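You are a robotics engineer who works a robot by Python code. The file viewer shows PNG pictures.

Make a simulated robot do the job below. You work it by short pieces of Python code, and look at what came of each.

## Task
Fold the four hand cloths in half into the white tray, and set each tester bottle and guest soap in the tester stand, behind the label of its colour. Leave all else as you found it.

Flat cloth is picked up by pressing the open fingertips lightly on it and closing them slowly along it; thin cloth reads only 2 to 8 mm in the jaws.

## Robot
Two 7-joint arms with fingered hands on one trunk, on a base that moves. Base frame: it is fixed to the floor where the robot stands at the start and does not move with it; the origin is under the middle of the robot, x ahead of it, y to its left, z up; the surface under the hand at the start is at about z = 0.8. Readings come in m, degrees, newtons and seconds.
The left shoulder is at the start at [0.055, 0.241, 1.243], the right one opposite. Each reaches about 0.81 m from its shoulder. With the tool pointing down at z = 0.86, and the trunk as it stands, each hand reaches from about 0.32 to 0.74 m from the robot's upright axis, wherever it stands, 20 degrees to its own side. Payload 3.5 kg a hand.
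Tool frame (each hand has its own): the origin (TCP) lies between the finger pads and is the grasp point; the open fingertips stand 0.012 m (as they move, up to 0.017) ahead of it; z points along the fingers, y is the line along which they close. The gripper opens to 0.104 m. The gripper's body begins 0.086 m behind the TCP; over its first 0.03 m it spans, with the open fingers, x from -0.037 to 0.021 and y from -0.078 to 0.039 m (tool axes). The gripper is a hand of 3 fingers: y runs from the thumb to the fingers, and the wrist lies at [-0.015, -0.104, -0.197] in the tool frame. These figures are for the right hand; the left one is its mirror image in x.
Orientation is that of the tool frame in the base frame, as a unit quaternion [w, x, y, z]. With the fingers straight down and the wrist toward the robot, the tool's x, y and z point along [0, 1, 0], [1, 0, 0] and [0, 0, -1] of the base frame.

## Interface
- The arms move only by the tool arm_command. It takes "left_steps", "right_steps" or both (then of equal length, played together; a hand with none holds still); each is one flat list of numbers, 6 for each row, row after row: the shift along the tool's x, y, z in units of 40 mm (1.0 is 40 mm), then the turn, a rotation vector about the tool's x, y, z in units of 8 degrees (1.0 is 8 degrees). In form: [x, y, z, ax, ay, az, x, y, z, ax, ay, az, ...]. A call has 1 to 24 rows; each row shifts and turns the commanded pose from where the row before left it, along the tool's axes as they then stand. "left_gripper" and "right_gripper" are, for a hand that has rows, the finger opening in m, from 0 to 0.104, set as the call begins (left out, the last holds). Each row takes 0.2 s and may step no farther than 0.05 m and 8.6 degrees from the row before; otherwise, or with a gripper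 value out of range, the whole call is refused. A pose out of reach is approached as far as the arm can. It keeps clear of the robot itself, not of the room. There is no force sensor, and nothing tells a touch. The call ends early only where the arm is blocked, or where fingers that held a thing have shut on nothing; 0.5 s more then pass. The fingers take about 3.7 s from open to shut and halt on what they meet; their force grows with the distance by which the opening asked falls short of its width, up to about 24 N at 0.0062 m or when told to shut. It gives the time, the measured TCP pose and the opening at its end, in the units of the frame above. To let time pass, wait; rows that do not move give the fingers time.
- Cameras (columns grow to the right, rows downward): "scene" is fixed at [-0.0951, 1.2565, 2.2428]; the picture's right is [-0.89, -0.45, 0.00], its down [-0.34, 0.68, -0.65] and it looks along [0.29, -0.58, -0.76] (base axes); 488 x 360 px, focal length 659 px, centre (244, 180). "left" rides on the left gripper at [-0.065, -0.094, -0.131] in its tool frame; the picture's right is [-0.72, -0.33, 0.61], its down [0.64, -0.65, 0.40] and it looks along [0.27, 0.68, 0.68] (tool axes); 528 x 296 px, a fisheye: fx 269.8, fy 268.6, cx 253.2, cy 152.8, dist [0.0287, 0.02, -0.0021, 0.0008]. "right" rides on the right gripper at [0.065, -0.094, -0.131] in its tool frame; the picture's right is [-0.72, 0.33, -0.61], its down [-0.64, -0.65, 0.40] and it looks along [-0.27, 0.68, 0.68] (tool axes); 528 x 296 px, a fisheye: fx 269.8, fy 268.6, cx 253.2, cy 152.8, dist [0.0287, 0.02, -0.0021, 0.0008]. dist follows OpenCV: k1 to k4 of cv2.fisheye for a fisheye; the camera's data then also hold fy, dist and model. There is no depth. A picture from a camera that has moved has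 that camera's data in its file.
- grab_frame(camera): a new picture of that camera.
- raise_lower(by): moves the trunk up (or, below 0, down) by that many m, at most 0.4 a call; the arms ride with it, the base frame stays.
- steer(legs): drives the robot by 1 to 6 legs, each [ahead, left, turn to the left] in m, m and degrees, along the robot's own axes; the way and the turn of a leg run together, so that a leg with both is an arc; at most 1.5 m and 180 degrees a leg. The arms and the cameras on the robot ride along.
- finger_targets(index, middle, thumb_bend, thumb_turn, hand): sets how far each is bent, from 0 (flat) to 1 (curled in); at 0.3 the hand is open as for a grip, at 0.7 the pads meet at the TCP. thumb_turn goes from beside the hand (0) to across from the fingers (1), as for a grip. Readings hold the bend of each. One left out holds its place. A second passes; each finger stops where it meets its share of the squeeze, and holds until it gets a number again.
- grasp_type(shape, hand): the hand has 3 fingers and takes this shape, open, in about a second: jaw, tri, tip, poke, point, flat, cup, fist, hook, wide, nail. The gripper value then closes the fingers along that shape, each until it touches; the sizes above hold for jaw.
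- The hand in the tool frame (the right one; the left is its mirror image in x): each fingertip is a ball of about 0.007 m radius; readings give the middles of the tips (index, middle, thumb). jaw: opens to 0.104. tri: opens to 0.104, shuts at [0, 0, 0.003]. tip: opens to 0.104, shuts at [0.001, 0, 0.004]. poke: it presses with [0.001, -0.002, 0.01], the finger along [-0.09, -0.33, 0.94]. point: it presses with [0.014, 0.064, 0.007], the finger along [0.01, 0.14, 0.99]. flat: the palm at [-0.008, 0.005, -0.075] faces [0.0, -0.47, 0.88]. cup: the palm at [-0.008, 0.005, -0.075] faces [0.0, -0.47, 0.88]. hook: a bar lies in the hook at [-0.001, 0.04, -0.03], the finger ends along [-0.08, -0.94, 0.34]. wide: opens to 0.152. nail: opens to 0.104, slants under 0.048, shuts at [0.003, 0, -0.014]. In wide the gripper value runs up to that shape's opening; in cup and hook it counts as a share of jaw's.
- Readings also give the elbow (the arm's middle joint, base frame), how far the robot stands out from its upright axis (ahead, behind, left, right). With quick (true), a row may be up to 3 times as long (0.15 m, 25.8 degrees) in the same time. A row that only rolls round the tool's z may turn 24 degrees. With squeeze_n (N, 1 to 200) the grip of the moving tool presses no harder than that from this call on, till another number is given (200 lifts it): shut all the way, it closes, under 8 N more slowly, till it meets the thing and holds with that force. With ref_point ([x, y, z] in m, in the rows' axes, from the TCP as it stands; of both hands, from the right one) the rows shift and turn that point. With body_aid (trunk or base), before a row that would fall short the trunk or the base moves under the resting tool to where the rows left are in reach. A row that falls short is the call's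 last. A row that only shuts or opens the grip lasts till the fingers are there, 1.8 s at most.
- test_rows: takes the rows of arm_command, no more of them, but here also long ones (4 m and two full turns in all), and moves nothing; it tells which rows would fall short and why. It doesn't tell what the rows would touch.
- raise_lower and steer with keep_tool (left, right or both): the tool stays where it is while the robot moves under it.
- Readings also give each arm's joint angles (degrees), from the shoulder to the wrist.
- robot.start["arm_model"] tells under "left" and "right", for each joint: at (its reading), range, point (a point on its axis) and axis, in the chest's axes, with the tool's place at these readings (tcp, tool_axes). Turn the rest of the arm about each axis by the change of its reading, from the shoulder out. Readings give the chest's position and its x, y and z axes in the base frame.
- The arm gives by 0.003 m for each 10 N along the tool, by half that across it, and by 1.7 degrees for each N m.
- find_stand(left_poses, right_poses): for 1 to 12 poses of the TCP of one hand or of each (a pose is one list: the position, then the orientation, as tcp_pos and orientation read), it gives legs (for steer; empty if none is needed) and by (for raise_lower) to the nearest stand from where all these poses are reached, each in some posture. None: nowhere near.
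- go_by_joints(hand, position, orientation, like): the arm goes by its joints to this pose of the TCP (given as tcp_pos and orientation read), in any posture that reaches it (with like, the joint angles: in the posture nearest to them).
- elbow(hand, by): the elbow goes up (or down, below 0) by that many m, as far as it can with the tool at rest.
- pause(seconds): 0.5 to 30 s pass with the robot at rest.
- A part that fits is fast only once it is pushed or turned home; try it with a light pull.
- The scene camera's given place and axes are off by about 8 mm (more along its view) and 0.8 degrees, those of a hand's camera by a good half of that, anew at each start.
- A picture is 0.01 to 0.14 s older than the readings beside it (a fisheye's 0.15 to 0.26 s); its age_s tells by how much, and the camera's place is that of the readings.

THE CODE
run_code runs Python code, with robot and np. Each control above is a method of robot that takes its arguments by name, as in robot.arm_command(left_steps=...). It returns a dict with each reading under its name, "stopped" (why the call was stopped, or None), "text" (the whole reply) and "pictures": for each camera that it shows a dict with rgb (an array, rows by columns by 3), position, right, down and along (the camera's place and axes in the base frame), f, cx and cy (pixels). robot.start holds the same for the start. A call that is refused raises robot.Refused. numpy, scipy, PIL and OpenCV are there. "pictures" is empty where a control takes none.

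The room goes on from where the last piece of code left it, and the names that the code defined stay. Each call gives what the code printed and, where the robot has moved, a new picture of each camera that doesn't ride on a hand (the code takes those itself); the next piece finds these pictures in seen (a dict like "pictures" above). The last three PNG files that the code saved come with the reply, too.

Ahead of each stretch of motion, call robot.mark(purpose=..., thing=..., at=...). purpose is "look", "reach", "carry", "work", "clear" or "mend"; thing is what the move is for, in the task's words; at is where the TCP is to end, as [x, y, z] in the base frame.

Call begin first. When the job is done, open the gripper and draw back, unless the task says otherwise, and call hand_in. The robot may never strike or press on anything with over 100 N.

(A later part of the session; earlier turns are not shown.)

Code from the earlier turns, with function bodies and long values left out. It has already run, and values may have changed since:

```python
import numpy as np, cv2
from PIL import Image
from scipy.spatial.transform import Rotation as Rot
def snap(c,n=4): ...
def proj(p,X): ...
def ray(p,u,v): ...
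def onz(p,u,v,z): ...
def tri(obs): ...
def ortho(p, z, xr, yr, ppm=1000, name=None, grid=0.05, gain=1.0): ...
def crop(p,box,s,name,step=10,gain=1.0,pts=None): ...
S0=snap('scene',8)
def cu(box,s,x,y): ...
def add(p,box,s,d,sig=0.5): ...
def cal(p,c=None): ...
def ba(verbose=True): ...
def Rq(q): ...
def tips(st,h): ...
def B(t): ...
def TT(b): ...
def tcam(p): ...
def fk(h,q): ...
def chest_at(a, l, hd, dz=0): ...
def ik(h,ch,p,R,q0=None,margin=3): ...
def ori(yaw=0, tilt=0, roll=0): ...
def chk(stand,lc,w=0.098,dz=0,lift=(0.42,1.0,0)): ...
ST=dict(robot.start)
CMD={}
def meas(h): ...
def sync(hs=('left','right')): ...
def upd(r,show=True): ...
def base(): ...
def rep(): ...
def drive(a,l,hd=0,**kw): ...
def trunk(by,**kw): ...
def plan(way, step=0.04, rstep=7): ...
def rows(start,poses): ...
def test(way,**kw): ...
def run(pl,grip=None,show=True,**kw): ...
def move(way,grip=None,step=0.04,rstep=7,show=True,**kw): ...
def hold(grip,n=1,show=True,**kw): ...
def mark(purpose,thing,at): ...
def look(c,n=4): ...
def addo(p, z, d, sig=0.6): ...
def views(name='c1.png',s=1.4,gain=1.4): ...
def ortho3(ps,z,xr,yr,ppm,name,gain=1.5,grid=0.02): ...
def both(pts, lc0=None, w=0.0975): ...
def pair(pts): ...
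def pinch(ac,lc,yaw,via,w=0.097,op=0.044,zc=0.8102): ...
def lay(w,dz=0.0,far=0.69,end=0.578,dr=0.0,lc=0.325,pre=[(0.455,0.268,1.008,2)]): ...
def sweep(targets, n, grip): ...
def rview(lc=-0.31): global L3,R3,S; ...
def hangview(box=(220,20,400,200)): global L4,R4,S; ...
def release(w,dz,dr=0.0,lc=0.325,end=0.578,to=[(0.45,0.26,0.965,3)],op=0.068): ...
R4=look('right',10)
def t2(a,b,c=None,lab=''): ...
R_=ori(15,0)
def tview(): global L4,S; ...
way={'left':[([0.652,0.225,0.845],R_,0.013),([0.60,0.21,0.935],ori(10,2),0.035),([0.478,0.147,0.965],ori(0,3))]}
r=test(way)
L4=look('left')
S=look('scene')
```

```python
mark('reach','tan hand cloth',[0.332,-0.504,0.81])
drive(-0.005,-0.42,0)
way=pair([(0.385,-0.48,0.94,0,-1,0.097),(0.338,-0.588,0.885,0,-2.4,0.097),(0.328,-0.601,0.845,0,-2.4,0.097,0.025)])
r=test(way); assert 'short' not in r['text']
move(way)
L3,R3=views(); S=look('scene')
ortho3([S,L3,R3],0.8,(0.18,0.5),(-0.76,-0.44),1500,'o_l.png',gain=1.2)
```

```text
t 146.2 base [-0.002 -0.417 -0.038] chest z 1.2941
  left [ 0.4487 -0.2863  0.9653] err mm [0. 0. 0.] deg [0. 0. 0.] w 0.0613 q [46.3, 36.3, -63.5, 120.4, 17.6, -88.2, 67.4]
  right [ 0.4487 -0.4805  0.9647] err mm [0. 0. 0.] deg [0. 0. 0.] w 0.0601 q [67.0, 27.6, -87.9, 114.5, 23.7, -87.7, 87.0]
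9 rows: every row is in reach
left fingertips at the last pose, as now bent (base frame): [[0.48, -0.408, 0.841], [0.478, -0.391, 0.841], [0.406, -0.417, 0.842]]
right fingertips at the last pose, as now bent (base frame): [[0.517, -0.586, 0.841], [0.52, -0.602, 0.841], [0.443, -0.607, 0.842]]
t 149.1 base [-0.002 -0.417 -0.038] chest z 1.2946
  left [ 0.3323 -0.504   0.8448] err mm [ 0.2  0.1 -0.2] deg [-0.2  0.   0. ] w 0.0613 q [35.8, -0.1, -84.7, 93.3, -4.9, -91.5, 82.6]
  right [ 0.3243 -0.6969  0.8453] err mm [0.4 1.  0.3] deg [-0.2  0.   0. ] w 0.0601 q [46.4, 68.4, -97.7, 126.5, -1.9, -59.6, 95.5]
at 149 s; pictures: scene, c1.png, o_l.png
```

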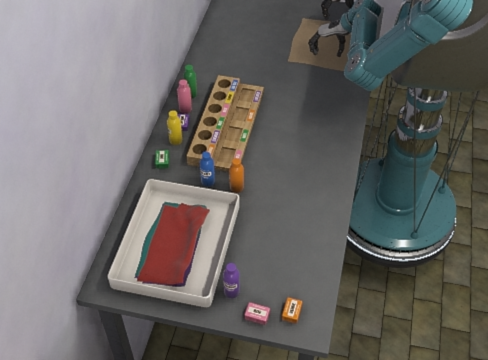

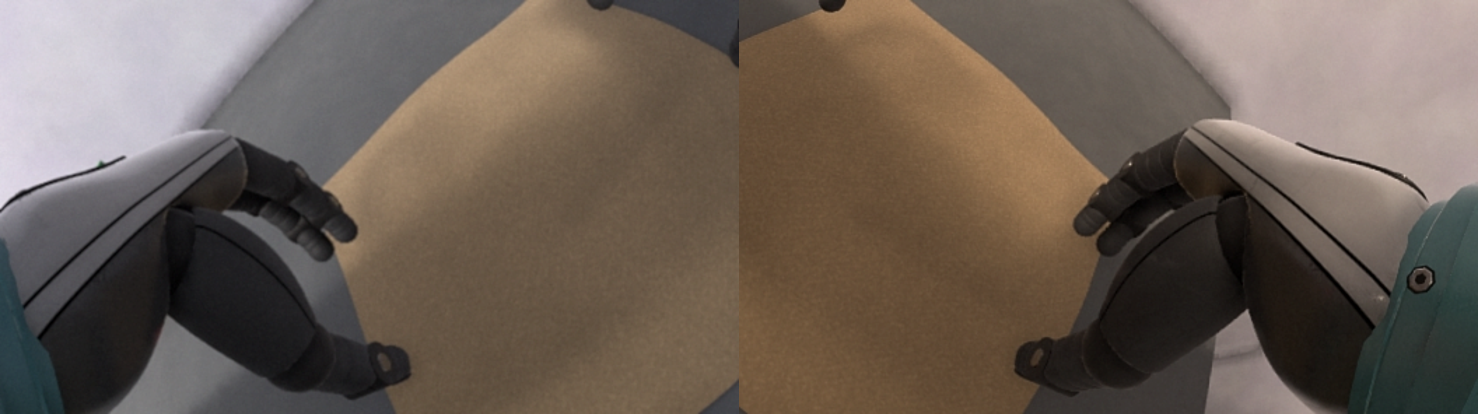

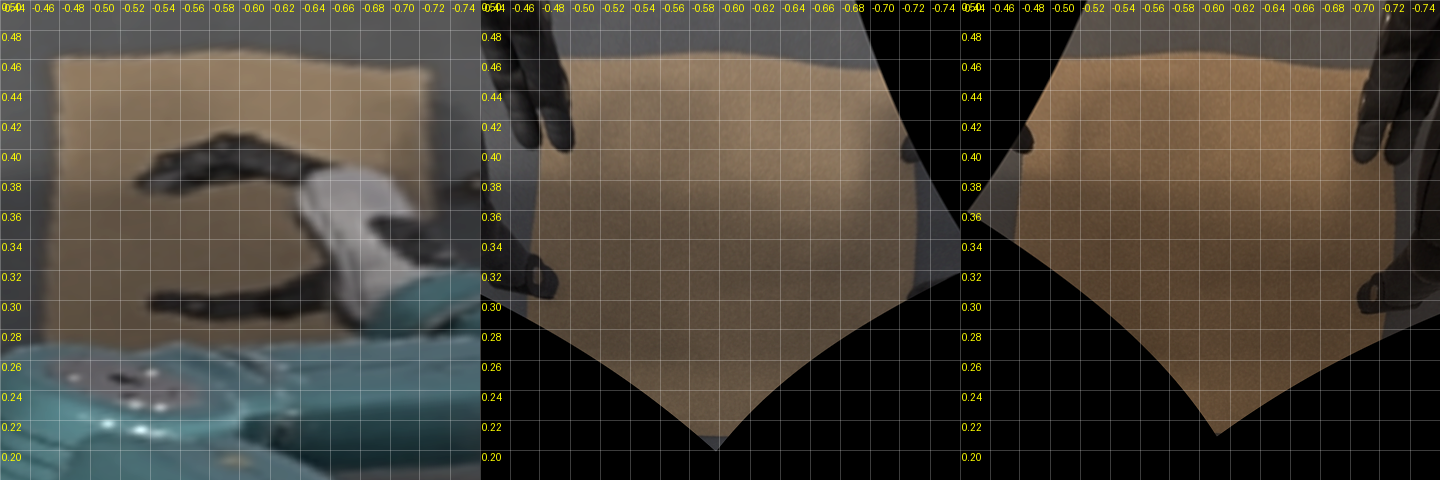

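```python
move(pair([(0.328,-0.602,0.821,0.7,-2.4,0.097,0.02),(0.328,-0.602,0.8098,0.7,-2.4,0.097,0.007)]))
print(ST['left_fingertips'],ST['right_fingertips'])
mark('work','tan hand cloth',[0.332,-0.505,0.81])
try: hold({'left':0.028,'right':0.028},n=1)
except RuntimeError: pass
print(ST['left_fingertips'],ST['right_fingertips'])
L3,R3=views(); S=look('scene')
ortho3([S,L3,R3],0.8,(0.18,0.5),(-0.76,-0.44),1500,'o_l.png',gain=1.2)
```

```text
t 150.3 base [-0.002 -0.417 -0.038] chest z 1.2946
  left [ 0.3327 -0.5053  0.8125] err mm [ 0.6 -0.3  2.7] deg [0.1 0.3 0. ] w 0.0615 q [34.7, -0.8, -86.9, 86.9, -6.5, -85.9, 85.4]
  right [ 0.3238 -0.6973  0.8119] err mm [-0.1  1.6  2.1] deg [0.  0.1 0. ] w 0.0604 q [42.5, 64.9, -97.8, 120.0, -7.0, -56.7, 99.1]
[[-0.0062, 0.0367, 0.004], [0.0111, 0.0383, 0.0033], [-0.0002, -0.039, 0.0036]] [[0.0063, 0.038, 0.0045], [-0.0113, 0.0384, 0.0046], [0.0001, -0.0387, 0.0029]]
t 152.6 base [-0.002 -0.417 -0.038] chest z 1.2945
  left [ 0.3328 -0.5052  0.8115] err mm [ 0.8 -0.1  1.7] deg [-0.1 -0.3  0. ] w 0.0126 q [34.6, -0.6, -87.2, 87.0, -7.1, -85.7, 85.7]
  right [ 0.3246 -0.6976  0.8115] err mm [0.6 1.3 1.7] deg [ 0. -0.  0.] w 0.0137 q [42.5, 64.9, -97.8, 119.9, -7.1, -56.7, 99.2]
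[[-0.0052, 0.0051, 0.0022], [0.0113, 0.0075, 0.0026], [-0.0012, -0.0155, 0.0006]] [[0.0054, 0.0088, 0.003], [-0.0113, 0.0119, 0.0037], [-0.0001, -0.0119, 0.0021]]
at 153 s; pictures: scene, c1.png, o_l.png
```

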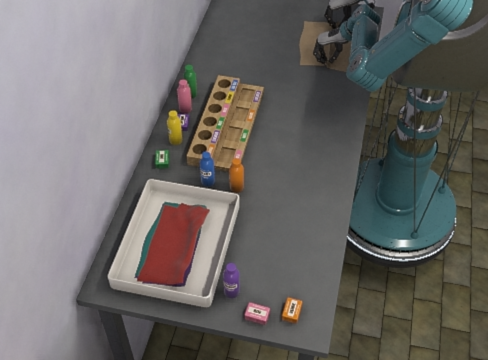

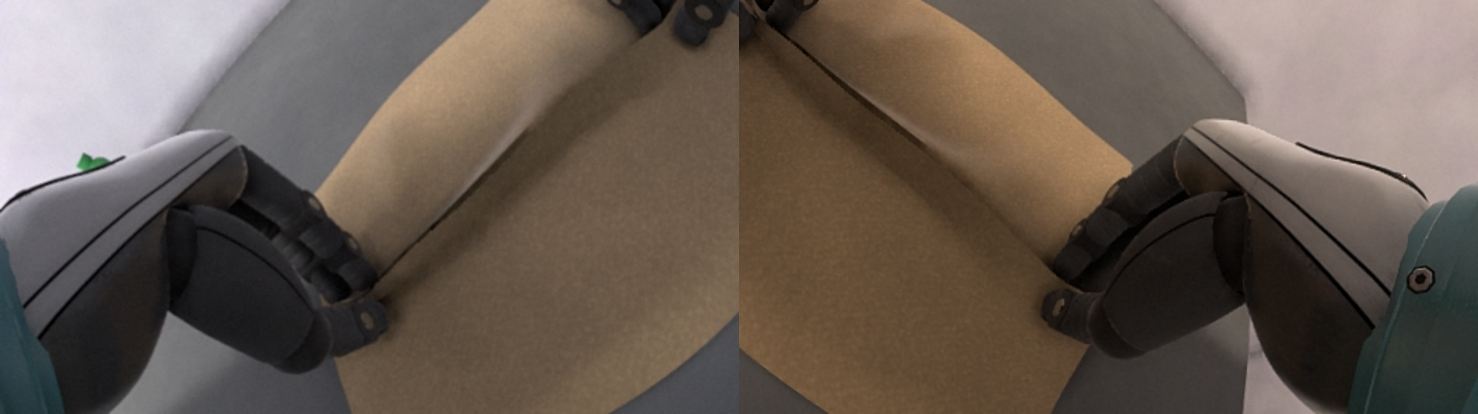

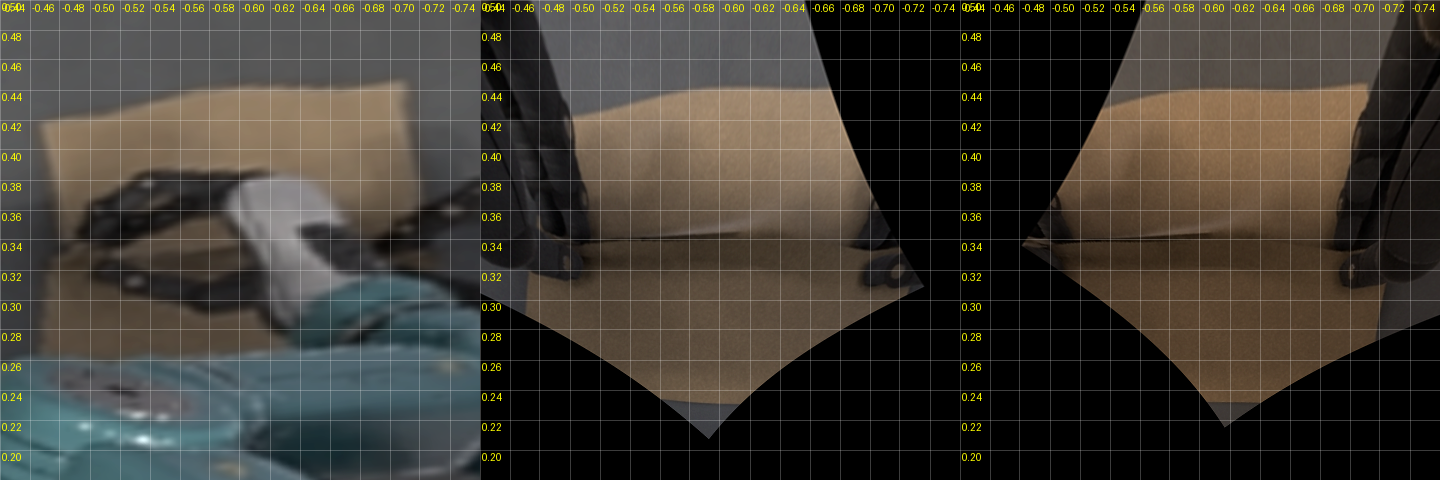

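```python
def pview(gain=2.0):
    global L3,R3
    L3=look('left',8); R3=look('right',8)
    a=crop(L3,(400,0,528,90),5.5,None,gain=gain,step=0); b=crop(R3,(0,0,128,90),5.5,None,gain=gain,step=0)
    Image.fromarray(np.hstack([np.array(a),np.array(b)])).save('c1.png')
    a=crop(L3,(210,150,330,260),5.5,None,gain=gain,step=0); b=crop(R3,(160,150,280,260),5.5,None,gain=gain,step=0)
    Image.fromarray(np.hstack([np.array(a),np.array(b)])).save('c2.png')
pview()
```

```text
at 153 s; pictures: c1.png, c2.png
```

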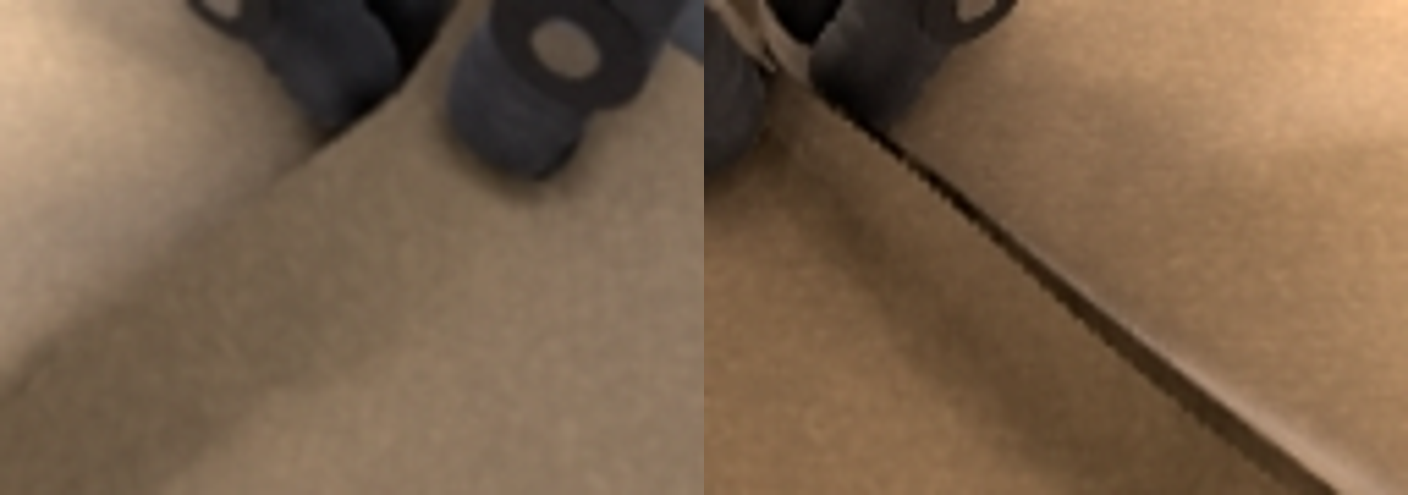

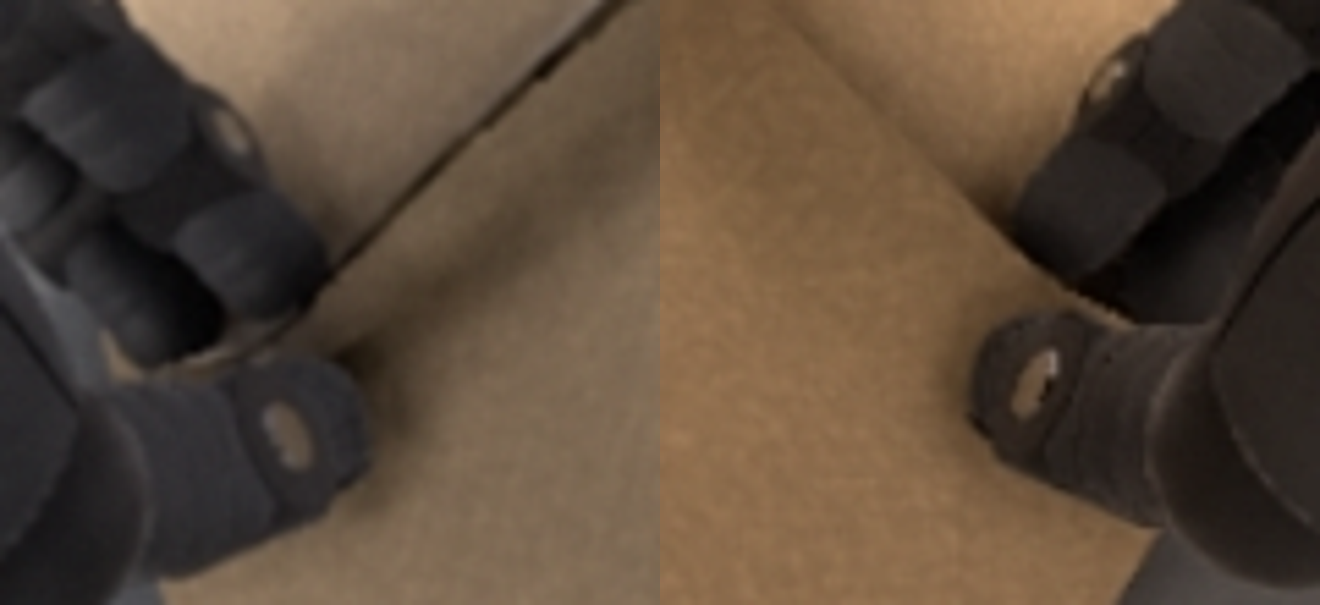

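```python
pl={h:[(CMD[h][0]+[0,0,0.0007],CMD[h][1])]*5 for h in ['left','right']}
try: run(pl,grip={'left':0,'right':0})
except RuntimeError: pass
print(ST['left_fingertips'],ST['right_fingertips'])
pview()
```

```text
t 154.6 base [-0.002 -0.417 -0.038] chest z 1.2945
  left [ 0.3326 -0.5058  0.8128] err mm [ 0.5 -0.7  2.3] deg [-0.2 -0.1  0. ] w 0.0 q [34.6, -0.7, -87.0, 87.1, -6.9, -85.8, 85.6]
  right [ 0.3231 -0.696   0.813 ] err mm [-0.8  2.9  2.5] deg [0.1 0.2 0. ] w 0.0025 q [42.5, 65.0, -97.7, 120.3, -6.9, -56.9, 99.1]
[[-0.0057, 0.0004, 0.0044], [0.0114, -0.0002, 0.0027], [0.0002, -0.0121, 0.0015]] [[0.0069, 0.0052, 0.0033], [-0.0105, 0.0057, 0.0026], [0.0001, -0.0082, 0.0022]]
at 155 s; pictures: scene, c1.png, c2.png
```

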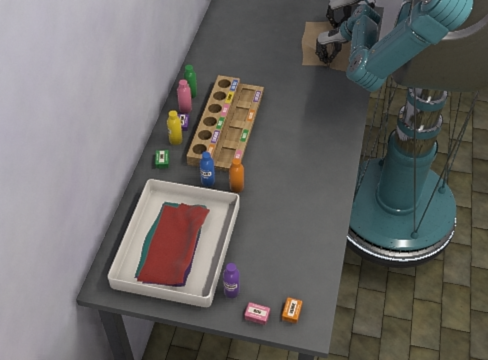

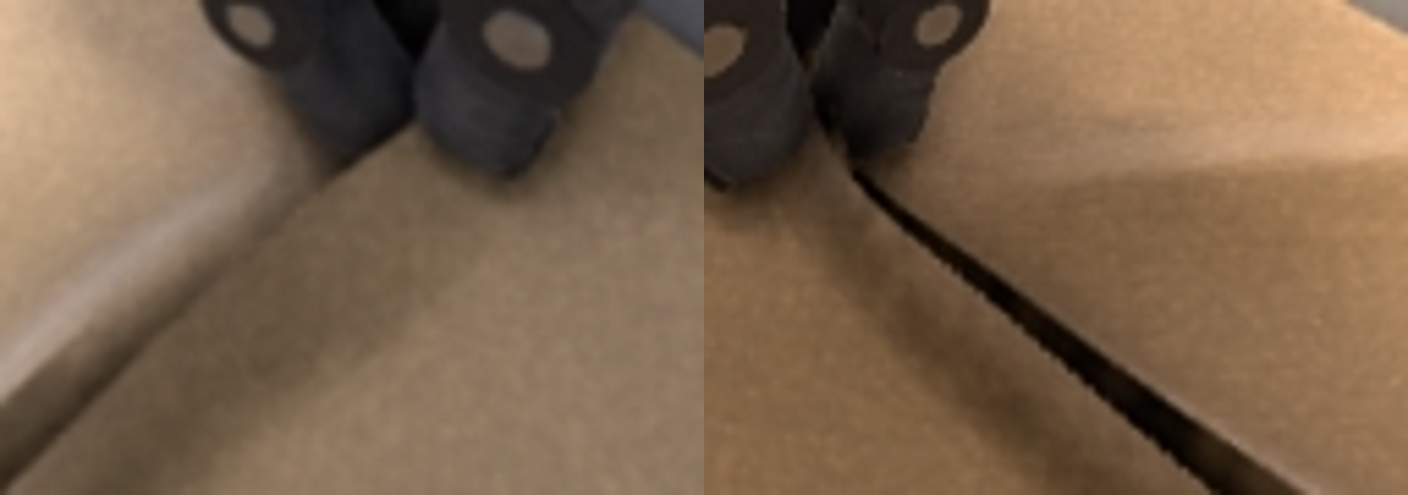

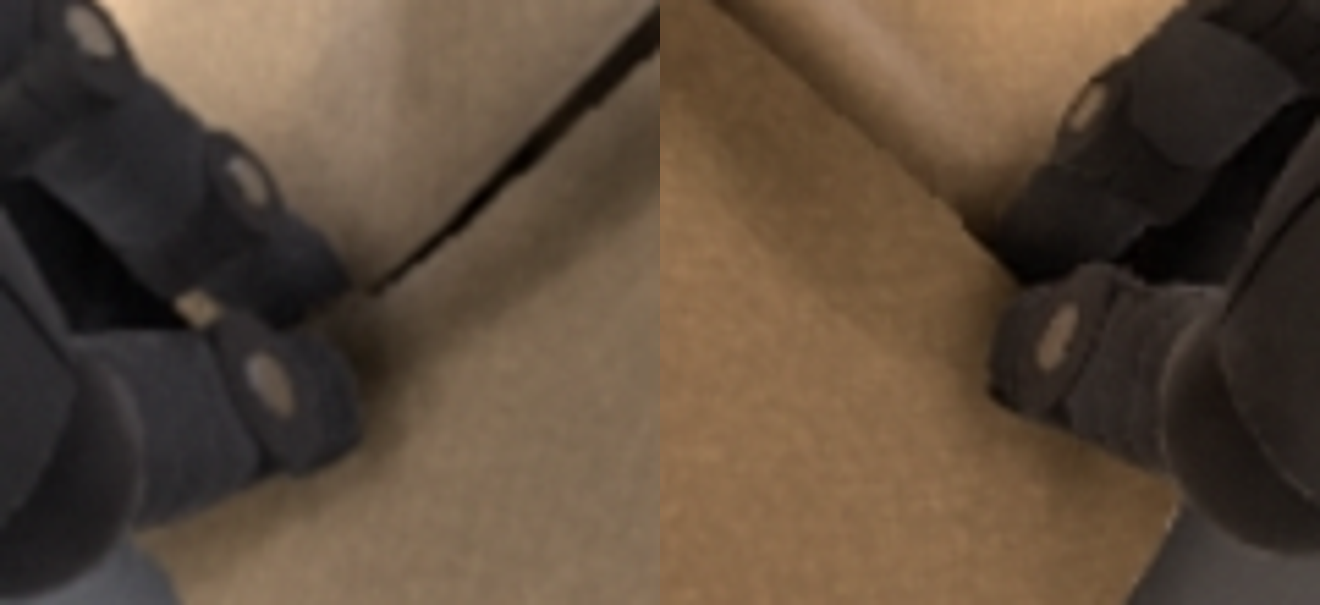

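```python
mark('carry','tan hand cloth',[0.56,0.418,0.845])
move(pair([(0.329,-0.601,0.828,0.5,-2.4,0.095,0.009),(0.334,-0.599,0.865,0,-2,0.0945,0.019)]))
print(ST['left_fingertips'],ST['right_fingertips'])
L3,R3=views()
```

```text
t 156.2 base [-0.002 -0.417 -0.038] chest z 1.2941
  left [ 0.3374 -0.5042  0.8647] err mm [ 0.1  0.3 -0.3] deg [-0.2 -0.1  0.1] w 0.0 q [37.8, -0.3, -83.9, 95.9, -3.1, -94.5, 82.2]
  right [ 0.3306 -0.6921  0.8651] err mm [-0.1  1.4  0.1] deg [-0.2  0.   0.2] w 0.0016 q [49.6, 69.3, -97.5, 129.5, 1.9, -61.1, 93.0]
[[-0.0057, 0.0004, 0.0044], [0.008, 0.0003, 0.0026], [-0.0009, -0.0115, 0.0022]] [[0.0058, 0.0035, 0.0031], [-0.01, 0.0065, 0.0029], [-0.0007, -0.0073, 0.0011]]
at 156 s; pictures: scene, c1.png
```

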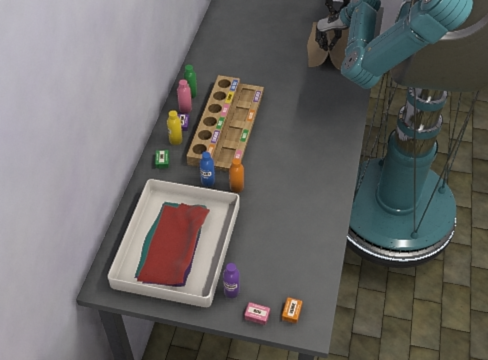

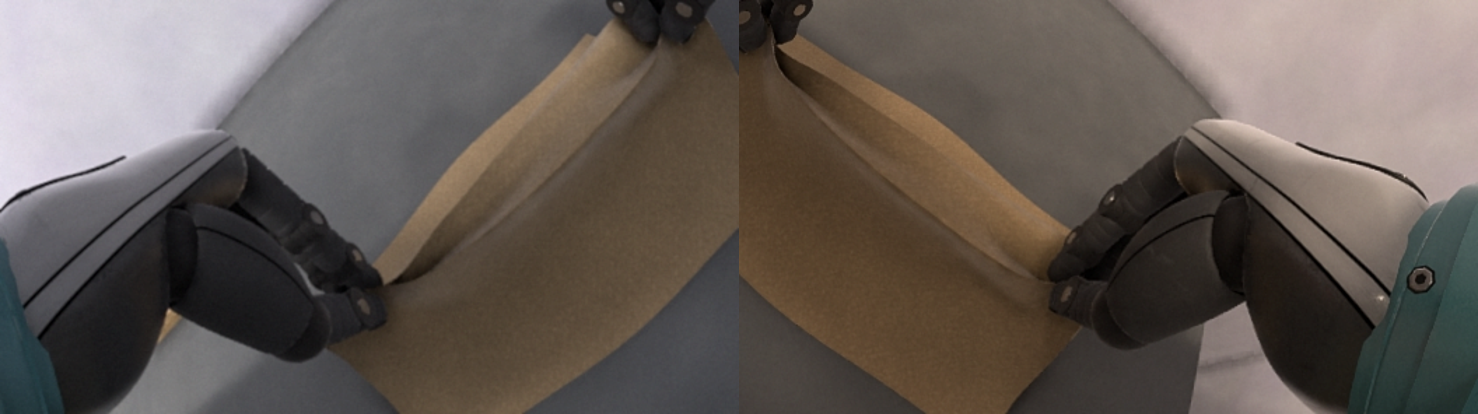

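```python
way=pair([(0.355,-0.585,0.92,0,-1,0.094,0.026),(0.40,-0.51,0.99,0,0,0.094,0.033),(0.415,-0.41,1.0,0,0,0.094)])
for w in way['right']: w[0][0]-=0.003
r=test(way); assert 'short' not in r['text']
move(way)
hangview((240,0,400,130))
```

```text
10 rows: every row is in reach
left fingertips at the last pose, as now bent (base frame): [[0.481, -0.213, 0.996], [0.477, -0.199, 0.997], [0.467, -0.211, 0.998]]
right fingertips at the last pose, as now bent (base frame): [[0.523, -0.383, 0.997], [0.528, -0.398, 0.997], [0.514, -0.392, 0.999]]
t 158.7 base [-0.002 -0.417 -0.038] chest z 1.2942
  left [ 0.4154 -0.3158  1.0002] err mm [0.4 0.2 0.2] deg [-0.1 -0.1 -0.2] w 0.0 q [45.7, 29.4, -59.1, 126.4, 19.3, -102.2, 66.1]
  right [ 0.4118 -0.5027  1.0001] err mm [-0.2  1.3  0.1] deg [-0.1  0.1 -0.2] w 0.0016 q [71.6, 32.6, -87.2, 125.3, 32.4, -93.7, 89.5]
at 159 s; pictures: scene, c3.png, c1.png, c2.png
```

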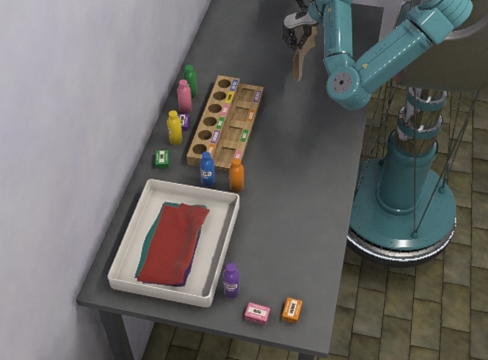

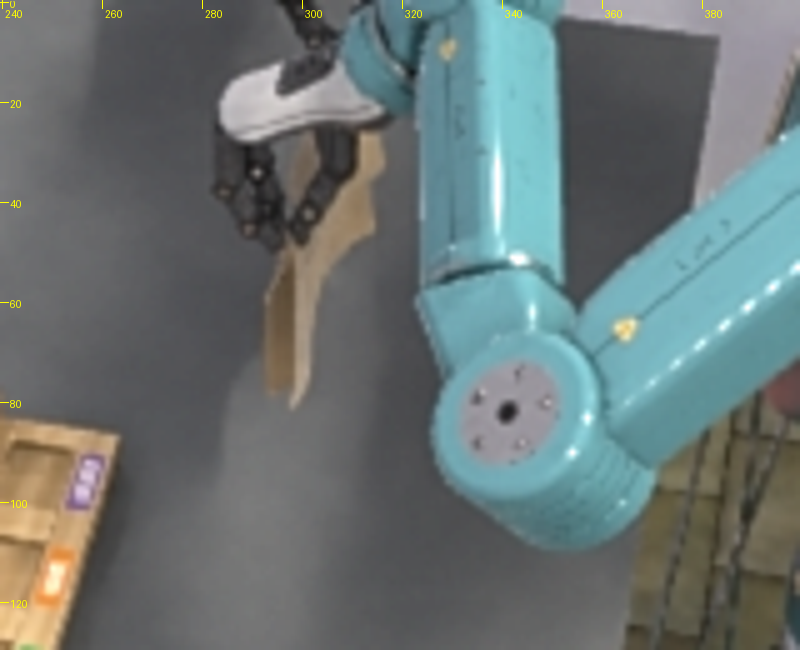

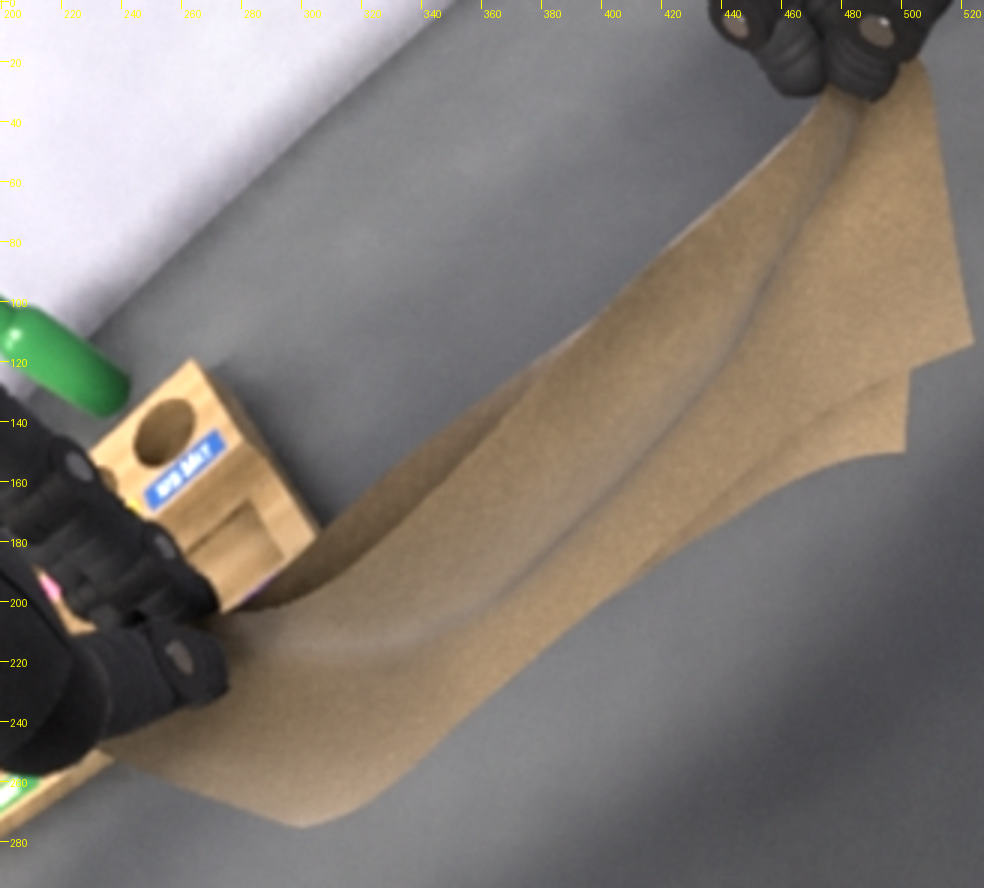

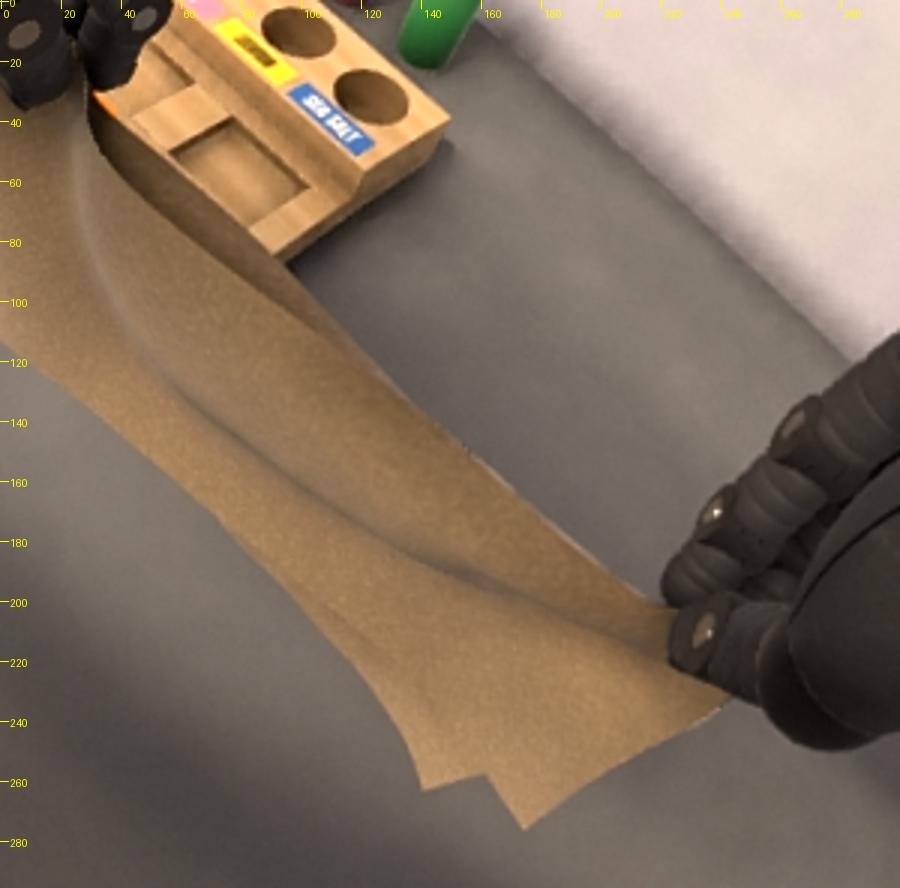

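```python
pr=meas('right')[0]+[-0.002,0,-0.003]; pl_=meas('left')[0]+[-0.005,0,-0.003]
X1,e=tri([(tcam(L4),524,113.7),(tcam(R4),174.3,276)]); print('near R',X1.round(3),e,np.linalg.norm(X1-pr))
X2,e=tri([(tcam(L4),501.5,150),(tcam(R4),140.7,263)]); print('far R',X2.round(3),e,np.linalg.norm(X2-pr))
Y,e=tri([(tcam(L4),300,275),(tcam(S),297.5,81.3)]); print('near L',Y.round(3),e,np.linalg.norm(Y-pl_),np.linalg.norm(Y-X1))
for z in [0.86,0.87,0.88,0.89,0.90,0.91]: Z=onz(tcam(S),292.5,78,z); print(Z.round(3),np.linalg.norm(Z-pl_).round(3),np.linalg.norm(Z-X2).round(3))
```

```text
near R [ 0.376 -0.522  0.901] [0.00044559 0.00044559] 0.10371078251747702
far R [ 0.376 -0.498  0.867] [0.00084715 0.00084715] 0.1346092727059756
near L [ 0.396 -0.276  0.894] [0.00104728 0.00104728] 0.11160817876268034 0.24686714291272366
[ 0.419 -0.327  0.86 ] 0.138 0.177
[ 0.418 -0.315  0.87 ] 0.127 0.187
[ 0.416 -0.304  0.88 ] 0.118 0.198
[ 0.415 -0.293  0.89 ] 0.11 0.21
[ 0.413 -0.281  0.9  ] 0.103 0.222
[ 0.412 -0.27   0.91 ] 0.099 0.235
at 159 s; pictures: none, as the robot has not moved
```

```python
drive(0.0,0.225,0)
lay(0.094,dz=0.013,far=0.688,end=0.568,dr=-0.003,pre=[(0.455,0.262,1.018,2)])
L4,R4=views(); S=look('scene'); crop(S,(90,130,300,320),4.5,'c2.png',gain=1.2,step=0)
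```

```text
t 162.8 base [ 0.004  0.232 -1.438] chest z 1.2942
  left [0.4251 0.3226 0.9996] err mm [0. 0. 0.] deg [0. 0. 0.] w 0.0 q [45.7, 29.3, -59.2, 126.4, 19.2, -102.2, 66.2]
  right [0.4183 0.1355 1.0002] err mm [0. 0. 0.] deg [0. 0. 0.] w 0.0016 q [71.6, 32.8, -87.2, 125.4, 32.3, -93.6, 89.5]
20 rows: every row is in reach
left fingertips at the last pose, as now bent (base frame): [[0.455, 0.537, 0.841], [0.45, 0.55, 0.841], [0.441, 0.538, 0.838]]
right fingertips at the last pose, as now bent (base frame): [[0.497, 0.366, 0.843], [0.503, 0.351, 0.844], [0.489, 0.356, 0.841]]
t 167.9 base [ 0.006  0.23  -0.938] chest z 1.2945
  left [0.5679 0.4174 0.8447] err mm [-0.1 -1.6  0.7] deg [-0.1 -0.3  0. ] w 0.0 q [29.3, 30.9, -52.0, 86.5, -12.6, -45.6, 67.4]
  right [0.565  0.2303 0.844 ] err mm [-0.  -0.7  0. ] deg [ 0.2 -0.2  0.1] w 0.0 q [57.7, 4.2, -97.4, 65.5, -4.6, -60.8, 99.0]
at 169 s; pictures: scene, c1.png, c2.png
```

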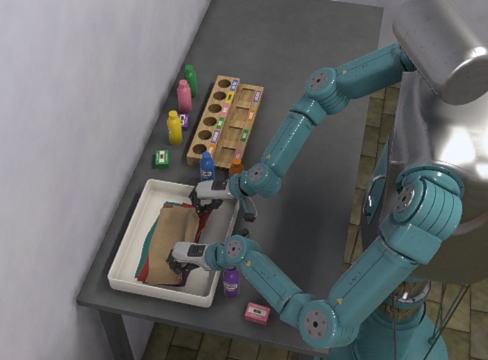

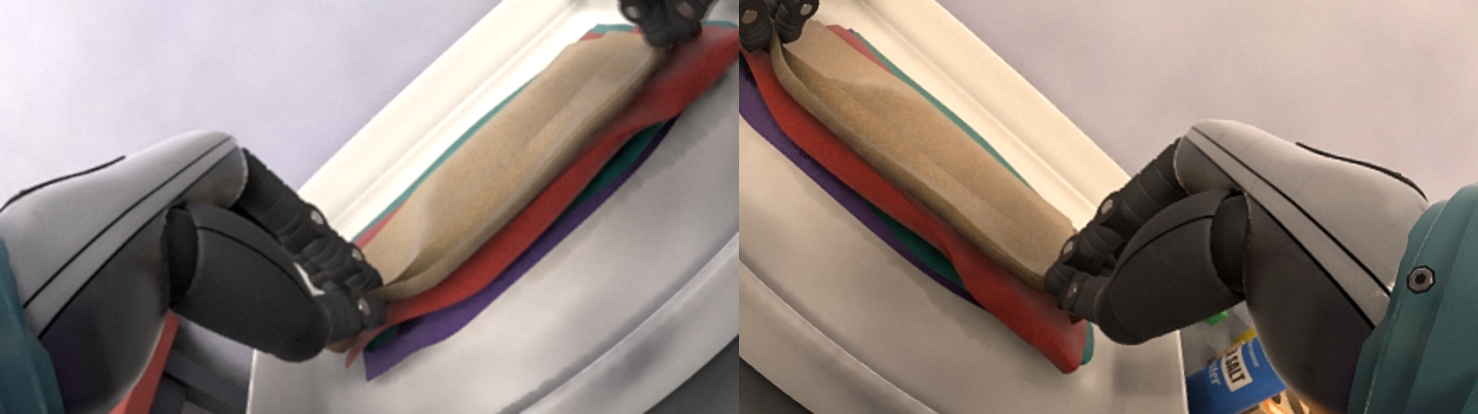

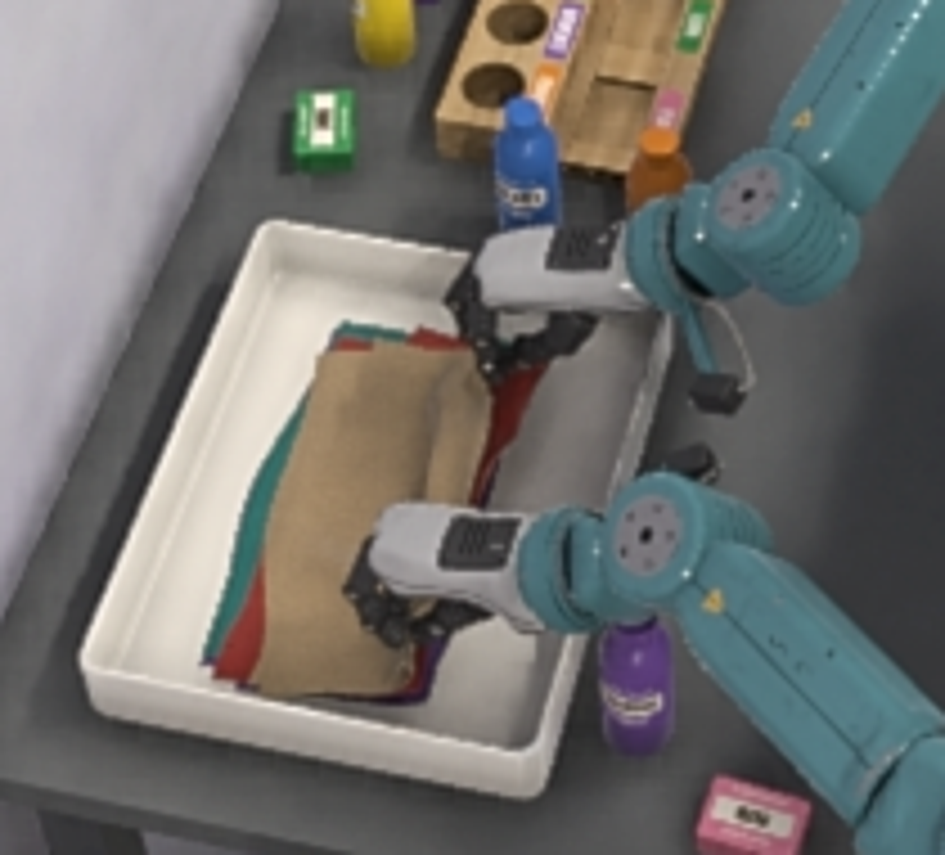

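```python
mark('clear','tan hand cloth',[0.45,0.357,0.965])
def release(w,dz,dr=0.0,lc=0.325,end=0.578,to=[(0.45,0.26,0.965,3)],op=0.068):
    way=pair([(end-0.014,lc,0.831+dz,20,0,w,0.0036),(end-0.018,lc,0.866+dz,18,0,w,0.012),(0.525,lc-0.005,0.935,11,0,w+0.002,0.03)]+[q+(0,0.097) for q in to])
    for q in way['right'][:2]: q[0][0]+=dr
    r=test(way); assert 'short' not in r['text']
    move(way,grip=op)
release(0.094,0.013,dr=-0.003,end=0.568,op={'left':0.072,'right':0.054})
L4,R4=views(); S=look('scene'); crop(S,(90,130,300,320),4.5,'c2.png',gain=1.2,step=0)
ortho3([S,L4,R4],0.812,(0.46,0.76),(0.15,0.49),1400,'o_l.png',gain=1.2)
```

```text
13 rows: every row is in reach
left fingertips at the last pose, as now bent (base frame): [[0.354, 0.448, 0.961], [0.35, 0.461, 0.962], [0.34, 0.45, 0.962]]
right fingertips at the last pose, as now bent (base frame): [[0.395, 0.27, 0.963], [0.407, 0.255, 0.962], [0.396, 0.261, 0.964]]
t 171.8 base [ 0.006  0.23  -0.938] chest z 1.295
  left [0.4493 0.3562 0.9652] err mm [-0.7 -0.8  0.2] deg [-0.1 -0.   0.2] w 0.0705 q [37.0, 33.6, -54.0, 122.8, 12.7, -91.5, 61.1]
  right [0.4499 0.162  0.9647] err mm [-0.1 -1.  -0.3] deg [ 0.2 -0.  -0. ] w 0.0524 q [66.2, 27.1, -87.6, 115.0, 23.4, -88.1, 86.5]
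at 172 s; pictures: scene, c1.png, c2.png, o_l.png
```

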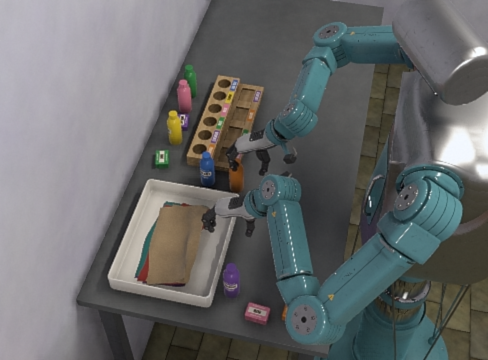

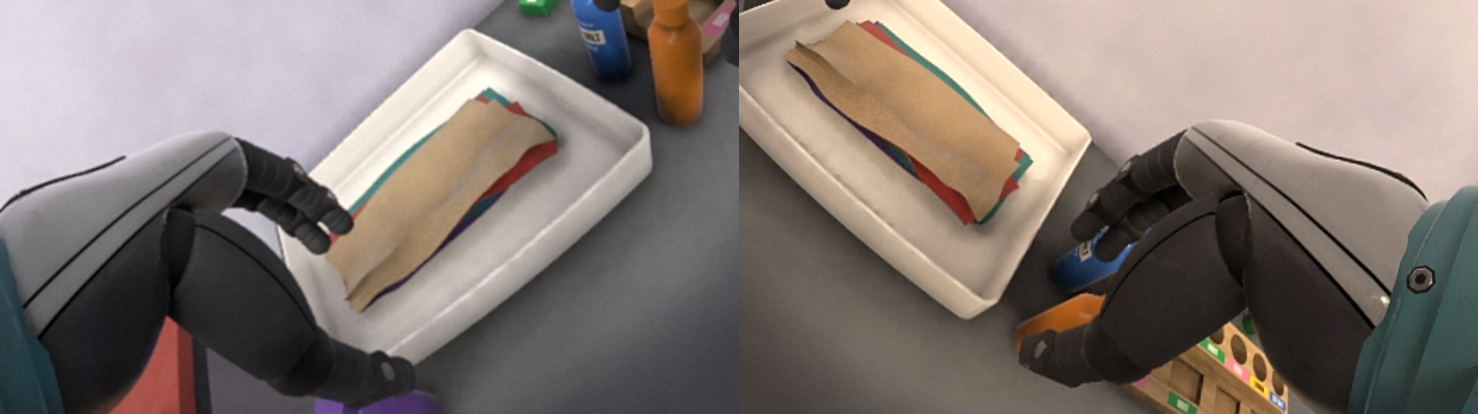

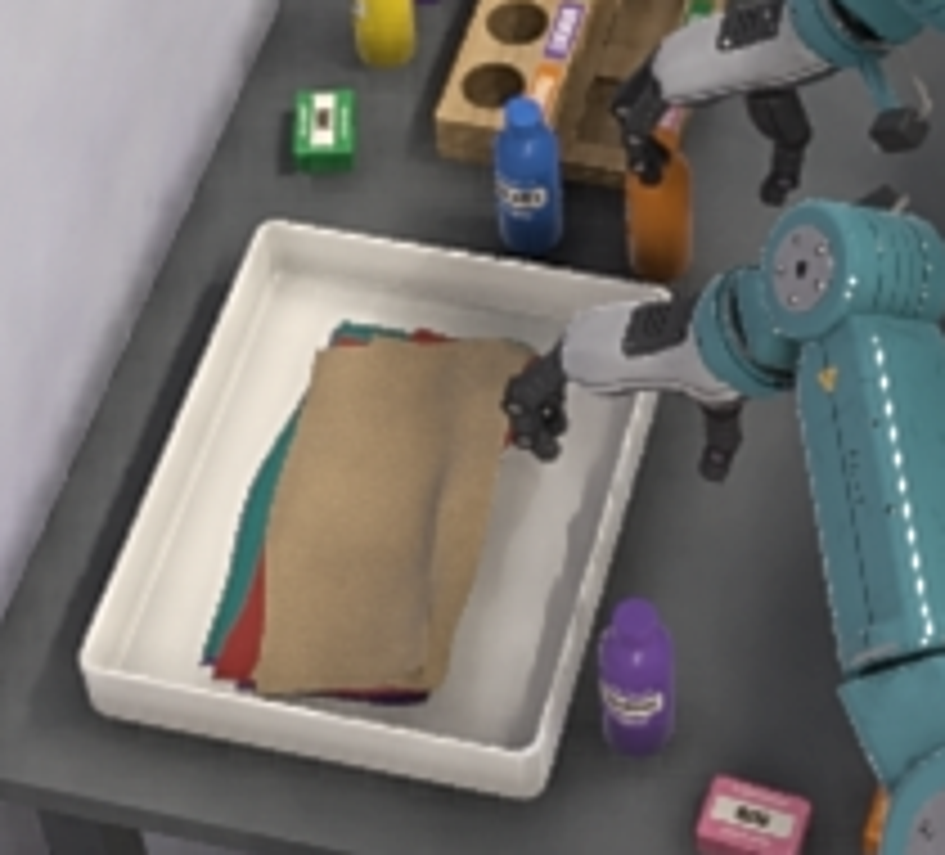

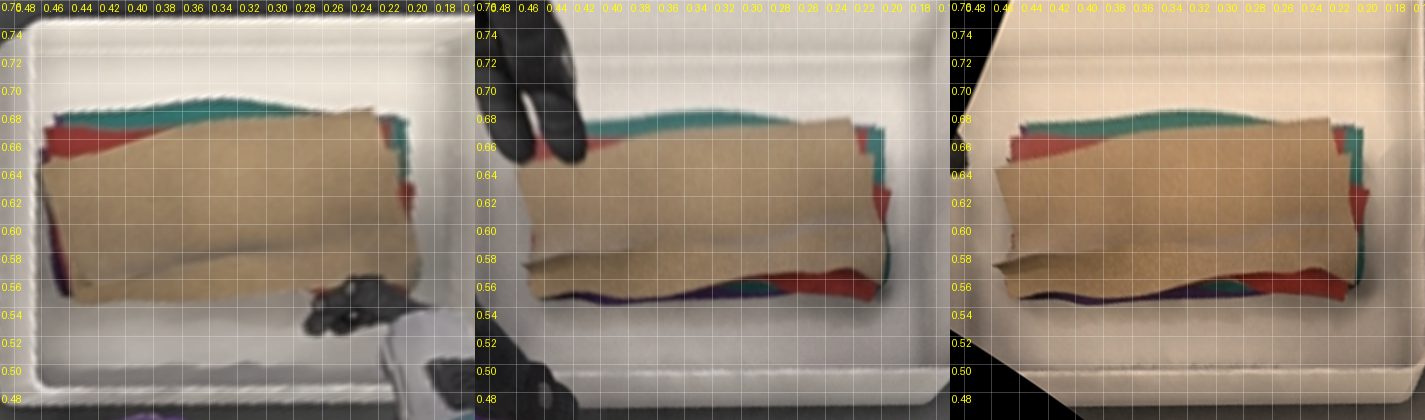

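```python
q=tcam(S)
# silhouette of the belly: a-coordinate where the ray passes the robot's middle plane
for u,v in [(368,205),(367,225),(366,245)]:
    d=ray(q,u,v); t=(0.23-q['position'][1])/d[1]; print(u,v,(q['position']+t*d).round(3))
crop(S,(320,120,460,330),4,'c1.png',gain=1.5,step=10)
def shoulder(h,a,l,hd,cz):
    x=0.0265+(1.294-cz)*0.153+0.02; s=1 if h=='left' else -1
    return np.array([a,l,cz])+Rot.from_euler('z',hd,degrees=True).apply([x,s*0.2405,0])
def wrist(h,p,R): return np.array(p)+R@np.array([0.015 if h=='left' else -0.015,-0.104,-0.197])
tasks={'soapG':[([0.733,0.05,0.817],ori(14,8)),([0.5525,-0.089,0.83],ori(0,8))],
'soapV':[([0.7185,-0.108,0.817],ori(7,8)),([0.5525,-0.265,0.83],ori(0,8))],
'botG':[([0.730,-0.243,0.88],ori(0,5)),([0.629,-0.104,0.885],ori(0,5))],
'botP':[([0.728,-0.1735,0.88],ori(0,5)),([0.629,-0.162,0.885],ori(0,5))],
'botY':[([0.718,-0.038,0.88],ori(0,5)),([0.629,-0.22,0.885],ori(0,5))],
'botB':[([0.584,0.094,0.88],ori(0,0)),([0.629,-0.278,0.885],ori(0,0))],
'botO':[([0.499,0.099,0.88],ori(0,0)),([0.629,0.012,0.885],ori(0,0))],
'botV':[([0.432,0.428,0.88],ori(30,0)),([0.629,-0.046,0.885],ori(0,0))],
'soapP':[([0.356,0.478,0.817],ori(0,0)),([0.5525,0,0.83],ori(-90,0))],
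'soapO':[([0.5525,-0.177,0.83],ori(-90,0))]}
for cz in [1.2,1.15]:
  res=[]
  for l in np.arange(-0.3,0.2,0.02):
    for hd in range(-20,21,5):
        m={k:min((max(np.linalg.norm(wrist(h,p,R)-shoulder(h,0,l,hd,cz)) for p,R in v),h[0]) for h in (['left'] if k in('soapP','soapO') else ['left','right'])) for k,v in tasks.items()}
        res.append((max(x[0] for x in m.values()),l,hd,m))
  res.sort(key=lambda x:x[0])
  for r_ in res[:2]+[x for x in res if x[2]==0][:1]: print(cz,round(r_[0],3),round(r_[1],2),r_[2],{k:(round(v[0],3),v[1]) for k,v in r_[3].items()})
```

```text
368 205 [0.14  0.23  0.988]
367 225 [0.131 0.23  0.91 ]
366 245 [0.121 0.23  0.826]
1.2 0.541 -0.2 -20 {'soapG': (np.float64(0.506), 'l'), 'soapV': (np.float64(0.504), 'l'), 'botG': (np.float64(0.541), 'l'), 'botP': (np.float64(0.513), 'l'), 'botY': (np.float64(0.477), 'l'), 'botB': (np.float64(0.484), 'l'), 'botO': (np.float64(0.404), 'l'), 'botV': (np.float64(0.448), 'l'), 'soapP': (np.float64(0.534), 'l'), 'soapO': (np.float64(0.468), 'l')}
1.2 0.55 -0.18 -20 {'soapG': (np.float64(0.506), 'l'), 'soapV': (np.float64(0.509), 'l'), 'botG': (np.float64(0.55), 'l'), 'botP': (np.float64(0.52), 'l'), 'botY': (np.float64(0.479), 'l'), 'botB': (np.float64(0.496), 'l'), 'botO': (np.float64(0.403), 'l'), 'botV': (np.float64(0.431), 'l'), 'soapP': (np.float64(0.516), 'l'), 'soapO': (np.float64(0.472), 'l')}
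1.2 0.596 -0.28 0 {'soapG': (np.float64(0.583), 'l'), 'soapV': (np.float64(0.568), 'l'), 'botG': (np.float64(0.595), 'l'), 'botP': (np.float64(0.575), 'l'), 'botY': (np.float64(0.553), 'l'), 'botB': (np.float64(0.528), 'l'), 'botO': (np.float64(0.483), 'l'), 'botV': (np.float64(0.523), 'l'), 'soapP': (np.float64(0.596), 'l'), 'soapO': (np.float64(0.536), 'l')}
1.15 0.523 -0.2 -20 {'soapG': (np.float64(0.482), 'l'), 'soapV': (np.float64(0.479), 'l'), 'botG': (np.float64(0.523), 'l'), 'botP': (np.float64(0.495), 'l'), 'botY': (np.float64(0.459), 'l'), 'botB': (np.float64(0.467), 'l'), 'botO': (np.float64(0.385), 'l'), 'botV': (np.float64(0.436), 'l'), 'soapP': (np.float64(0.52), 'l'), 'soapO': (np.float64(0.445), 'l')}
1.15 0.533 -0.18 -20 {'soapG': (np.float64(0.481), 'l'), 'soapV': (np.float64(0.484), 'l'), 'botG': (np.float64(0.533), 'l'), 'botP': (np.float64(0.502), 'l'), 'botY': (np.float64(0.46), 'l'), 'botB': (np.float64(0.479), 'l'), 'botO': (np.float64(0.384), 'l'), 'botV': (np.float64(0.418), 'l'), 'soapP': (np.float64(0.501), 'l'), 'soapO': (np.float64(0.449), 'l')}
1.15 0.578 -0.08 0 {'soapG': (np.float64(0.57), 'l'), 'soapV': (np.float64(0.574), 'r'), 'botG': (np.float64(0.551), 'r'), 'botP': (np.float64(0.561), 'r'), 'botY': (np.float64(0.577), 'l'), 'botB': (np.float64(0.578), 'r'), 'botO': (np.float64(0.48), 'l'), 'botV': (np.float64(0.5), 'l'), 'soapP': (np.float64(0.517), 'l'), 'soapO': (np.float64(0.564), 'l')}
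at 172 s; pictures: c1.png
```

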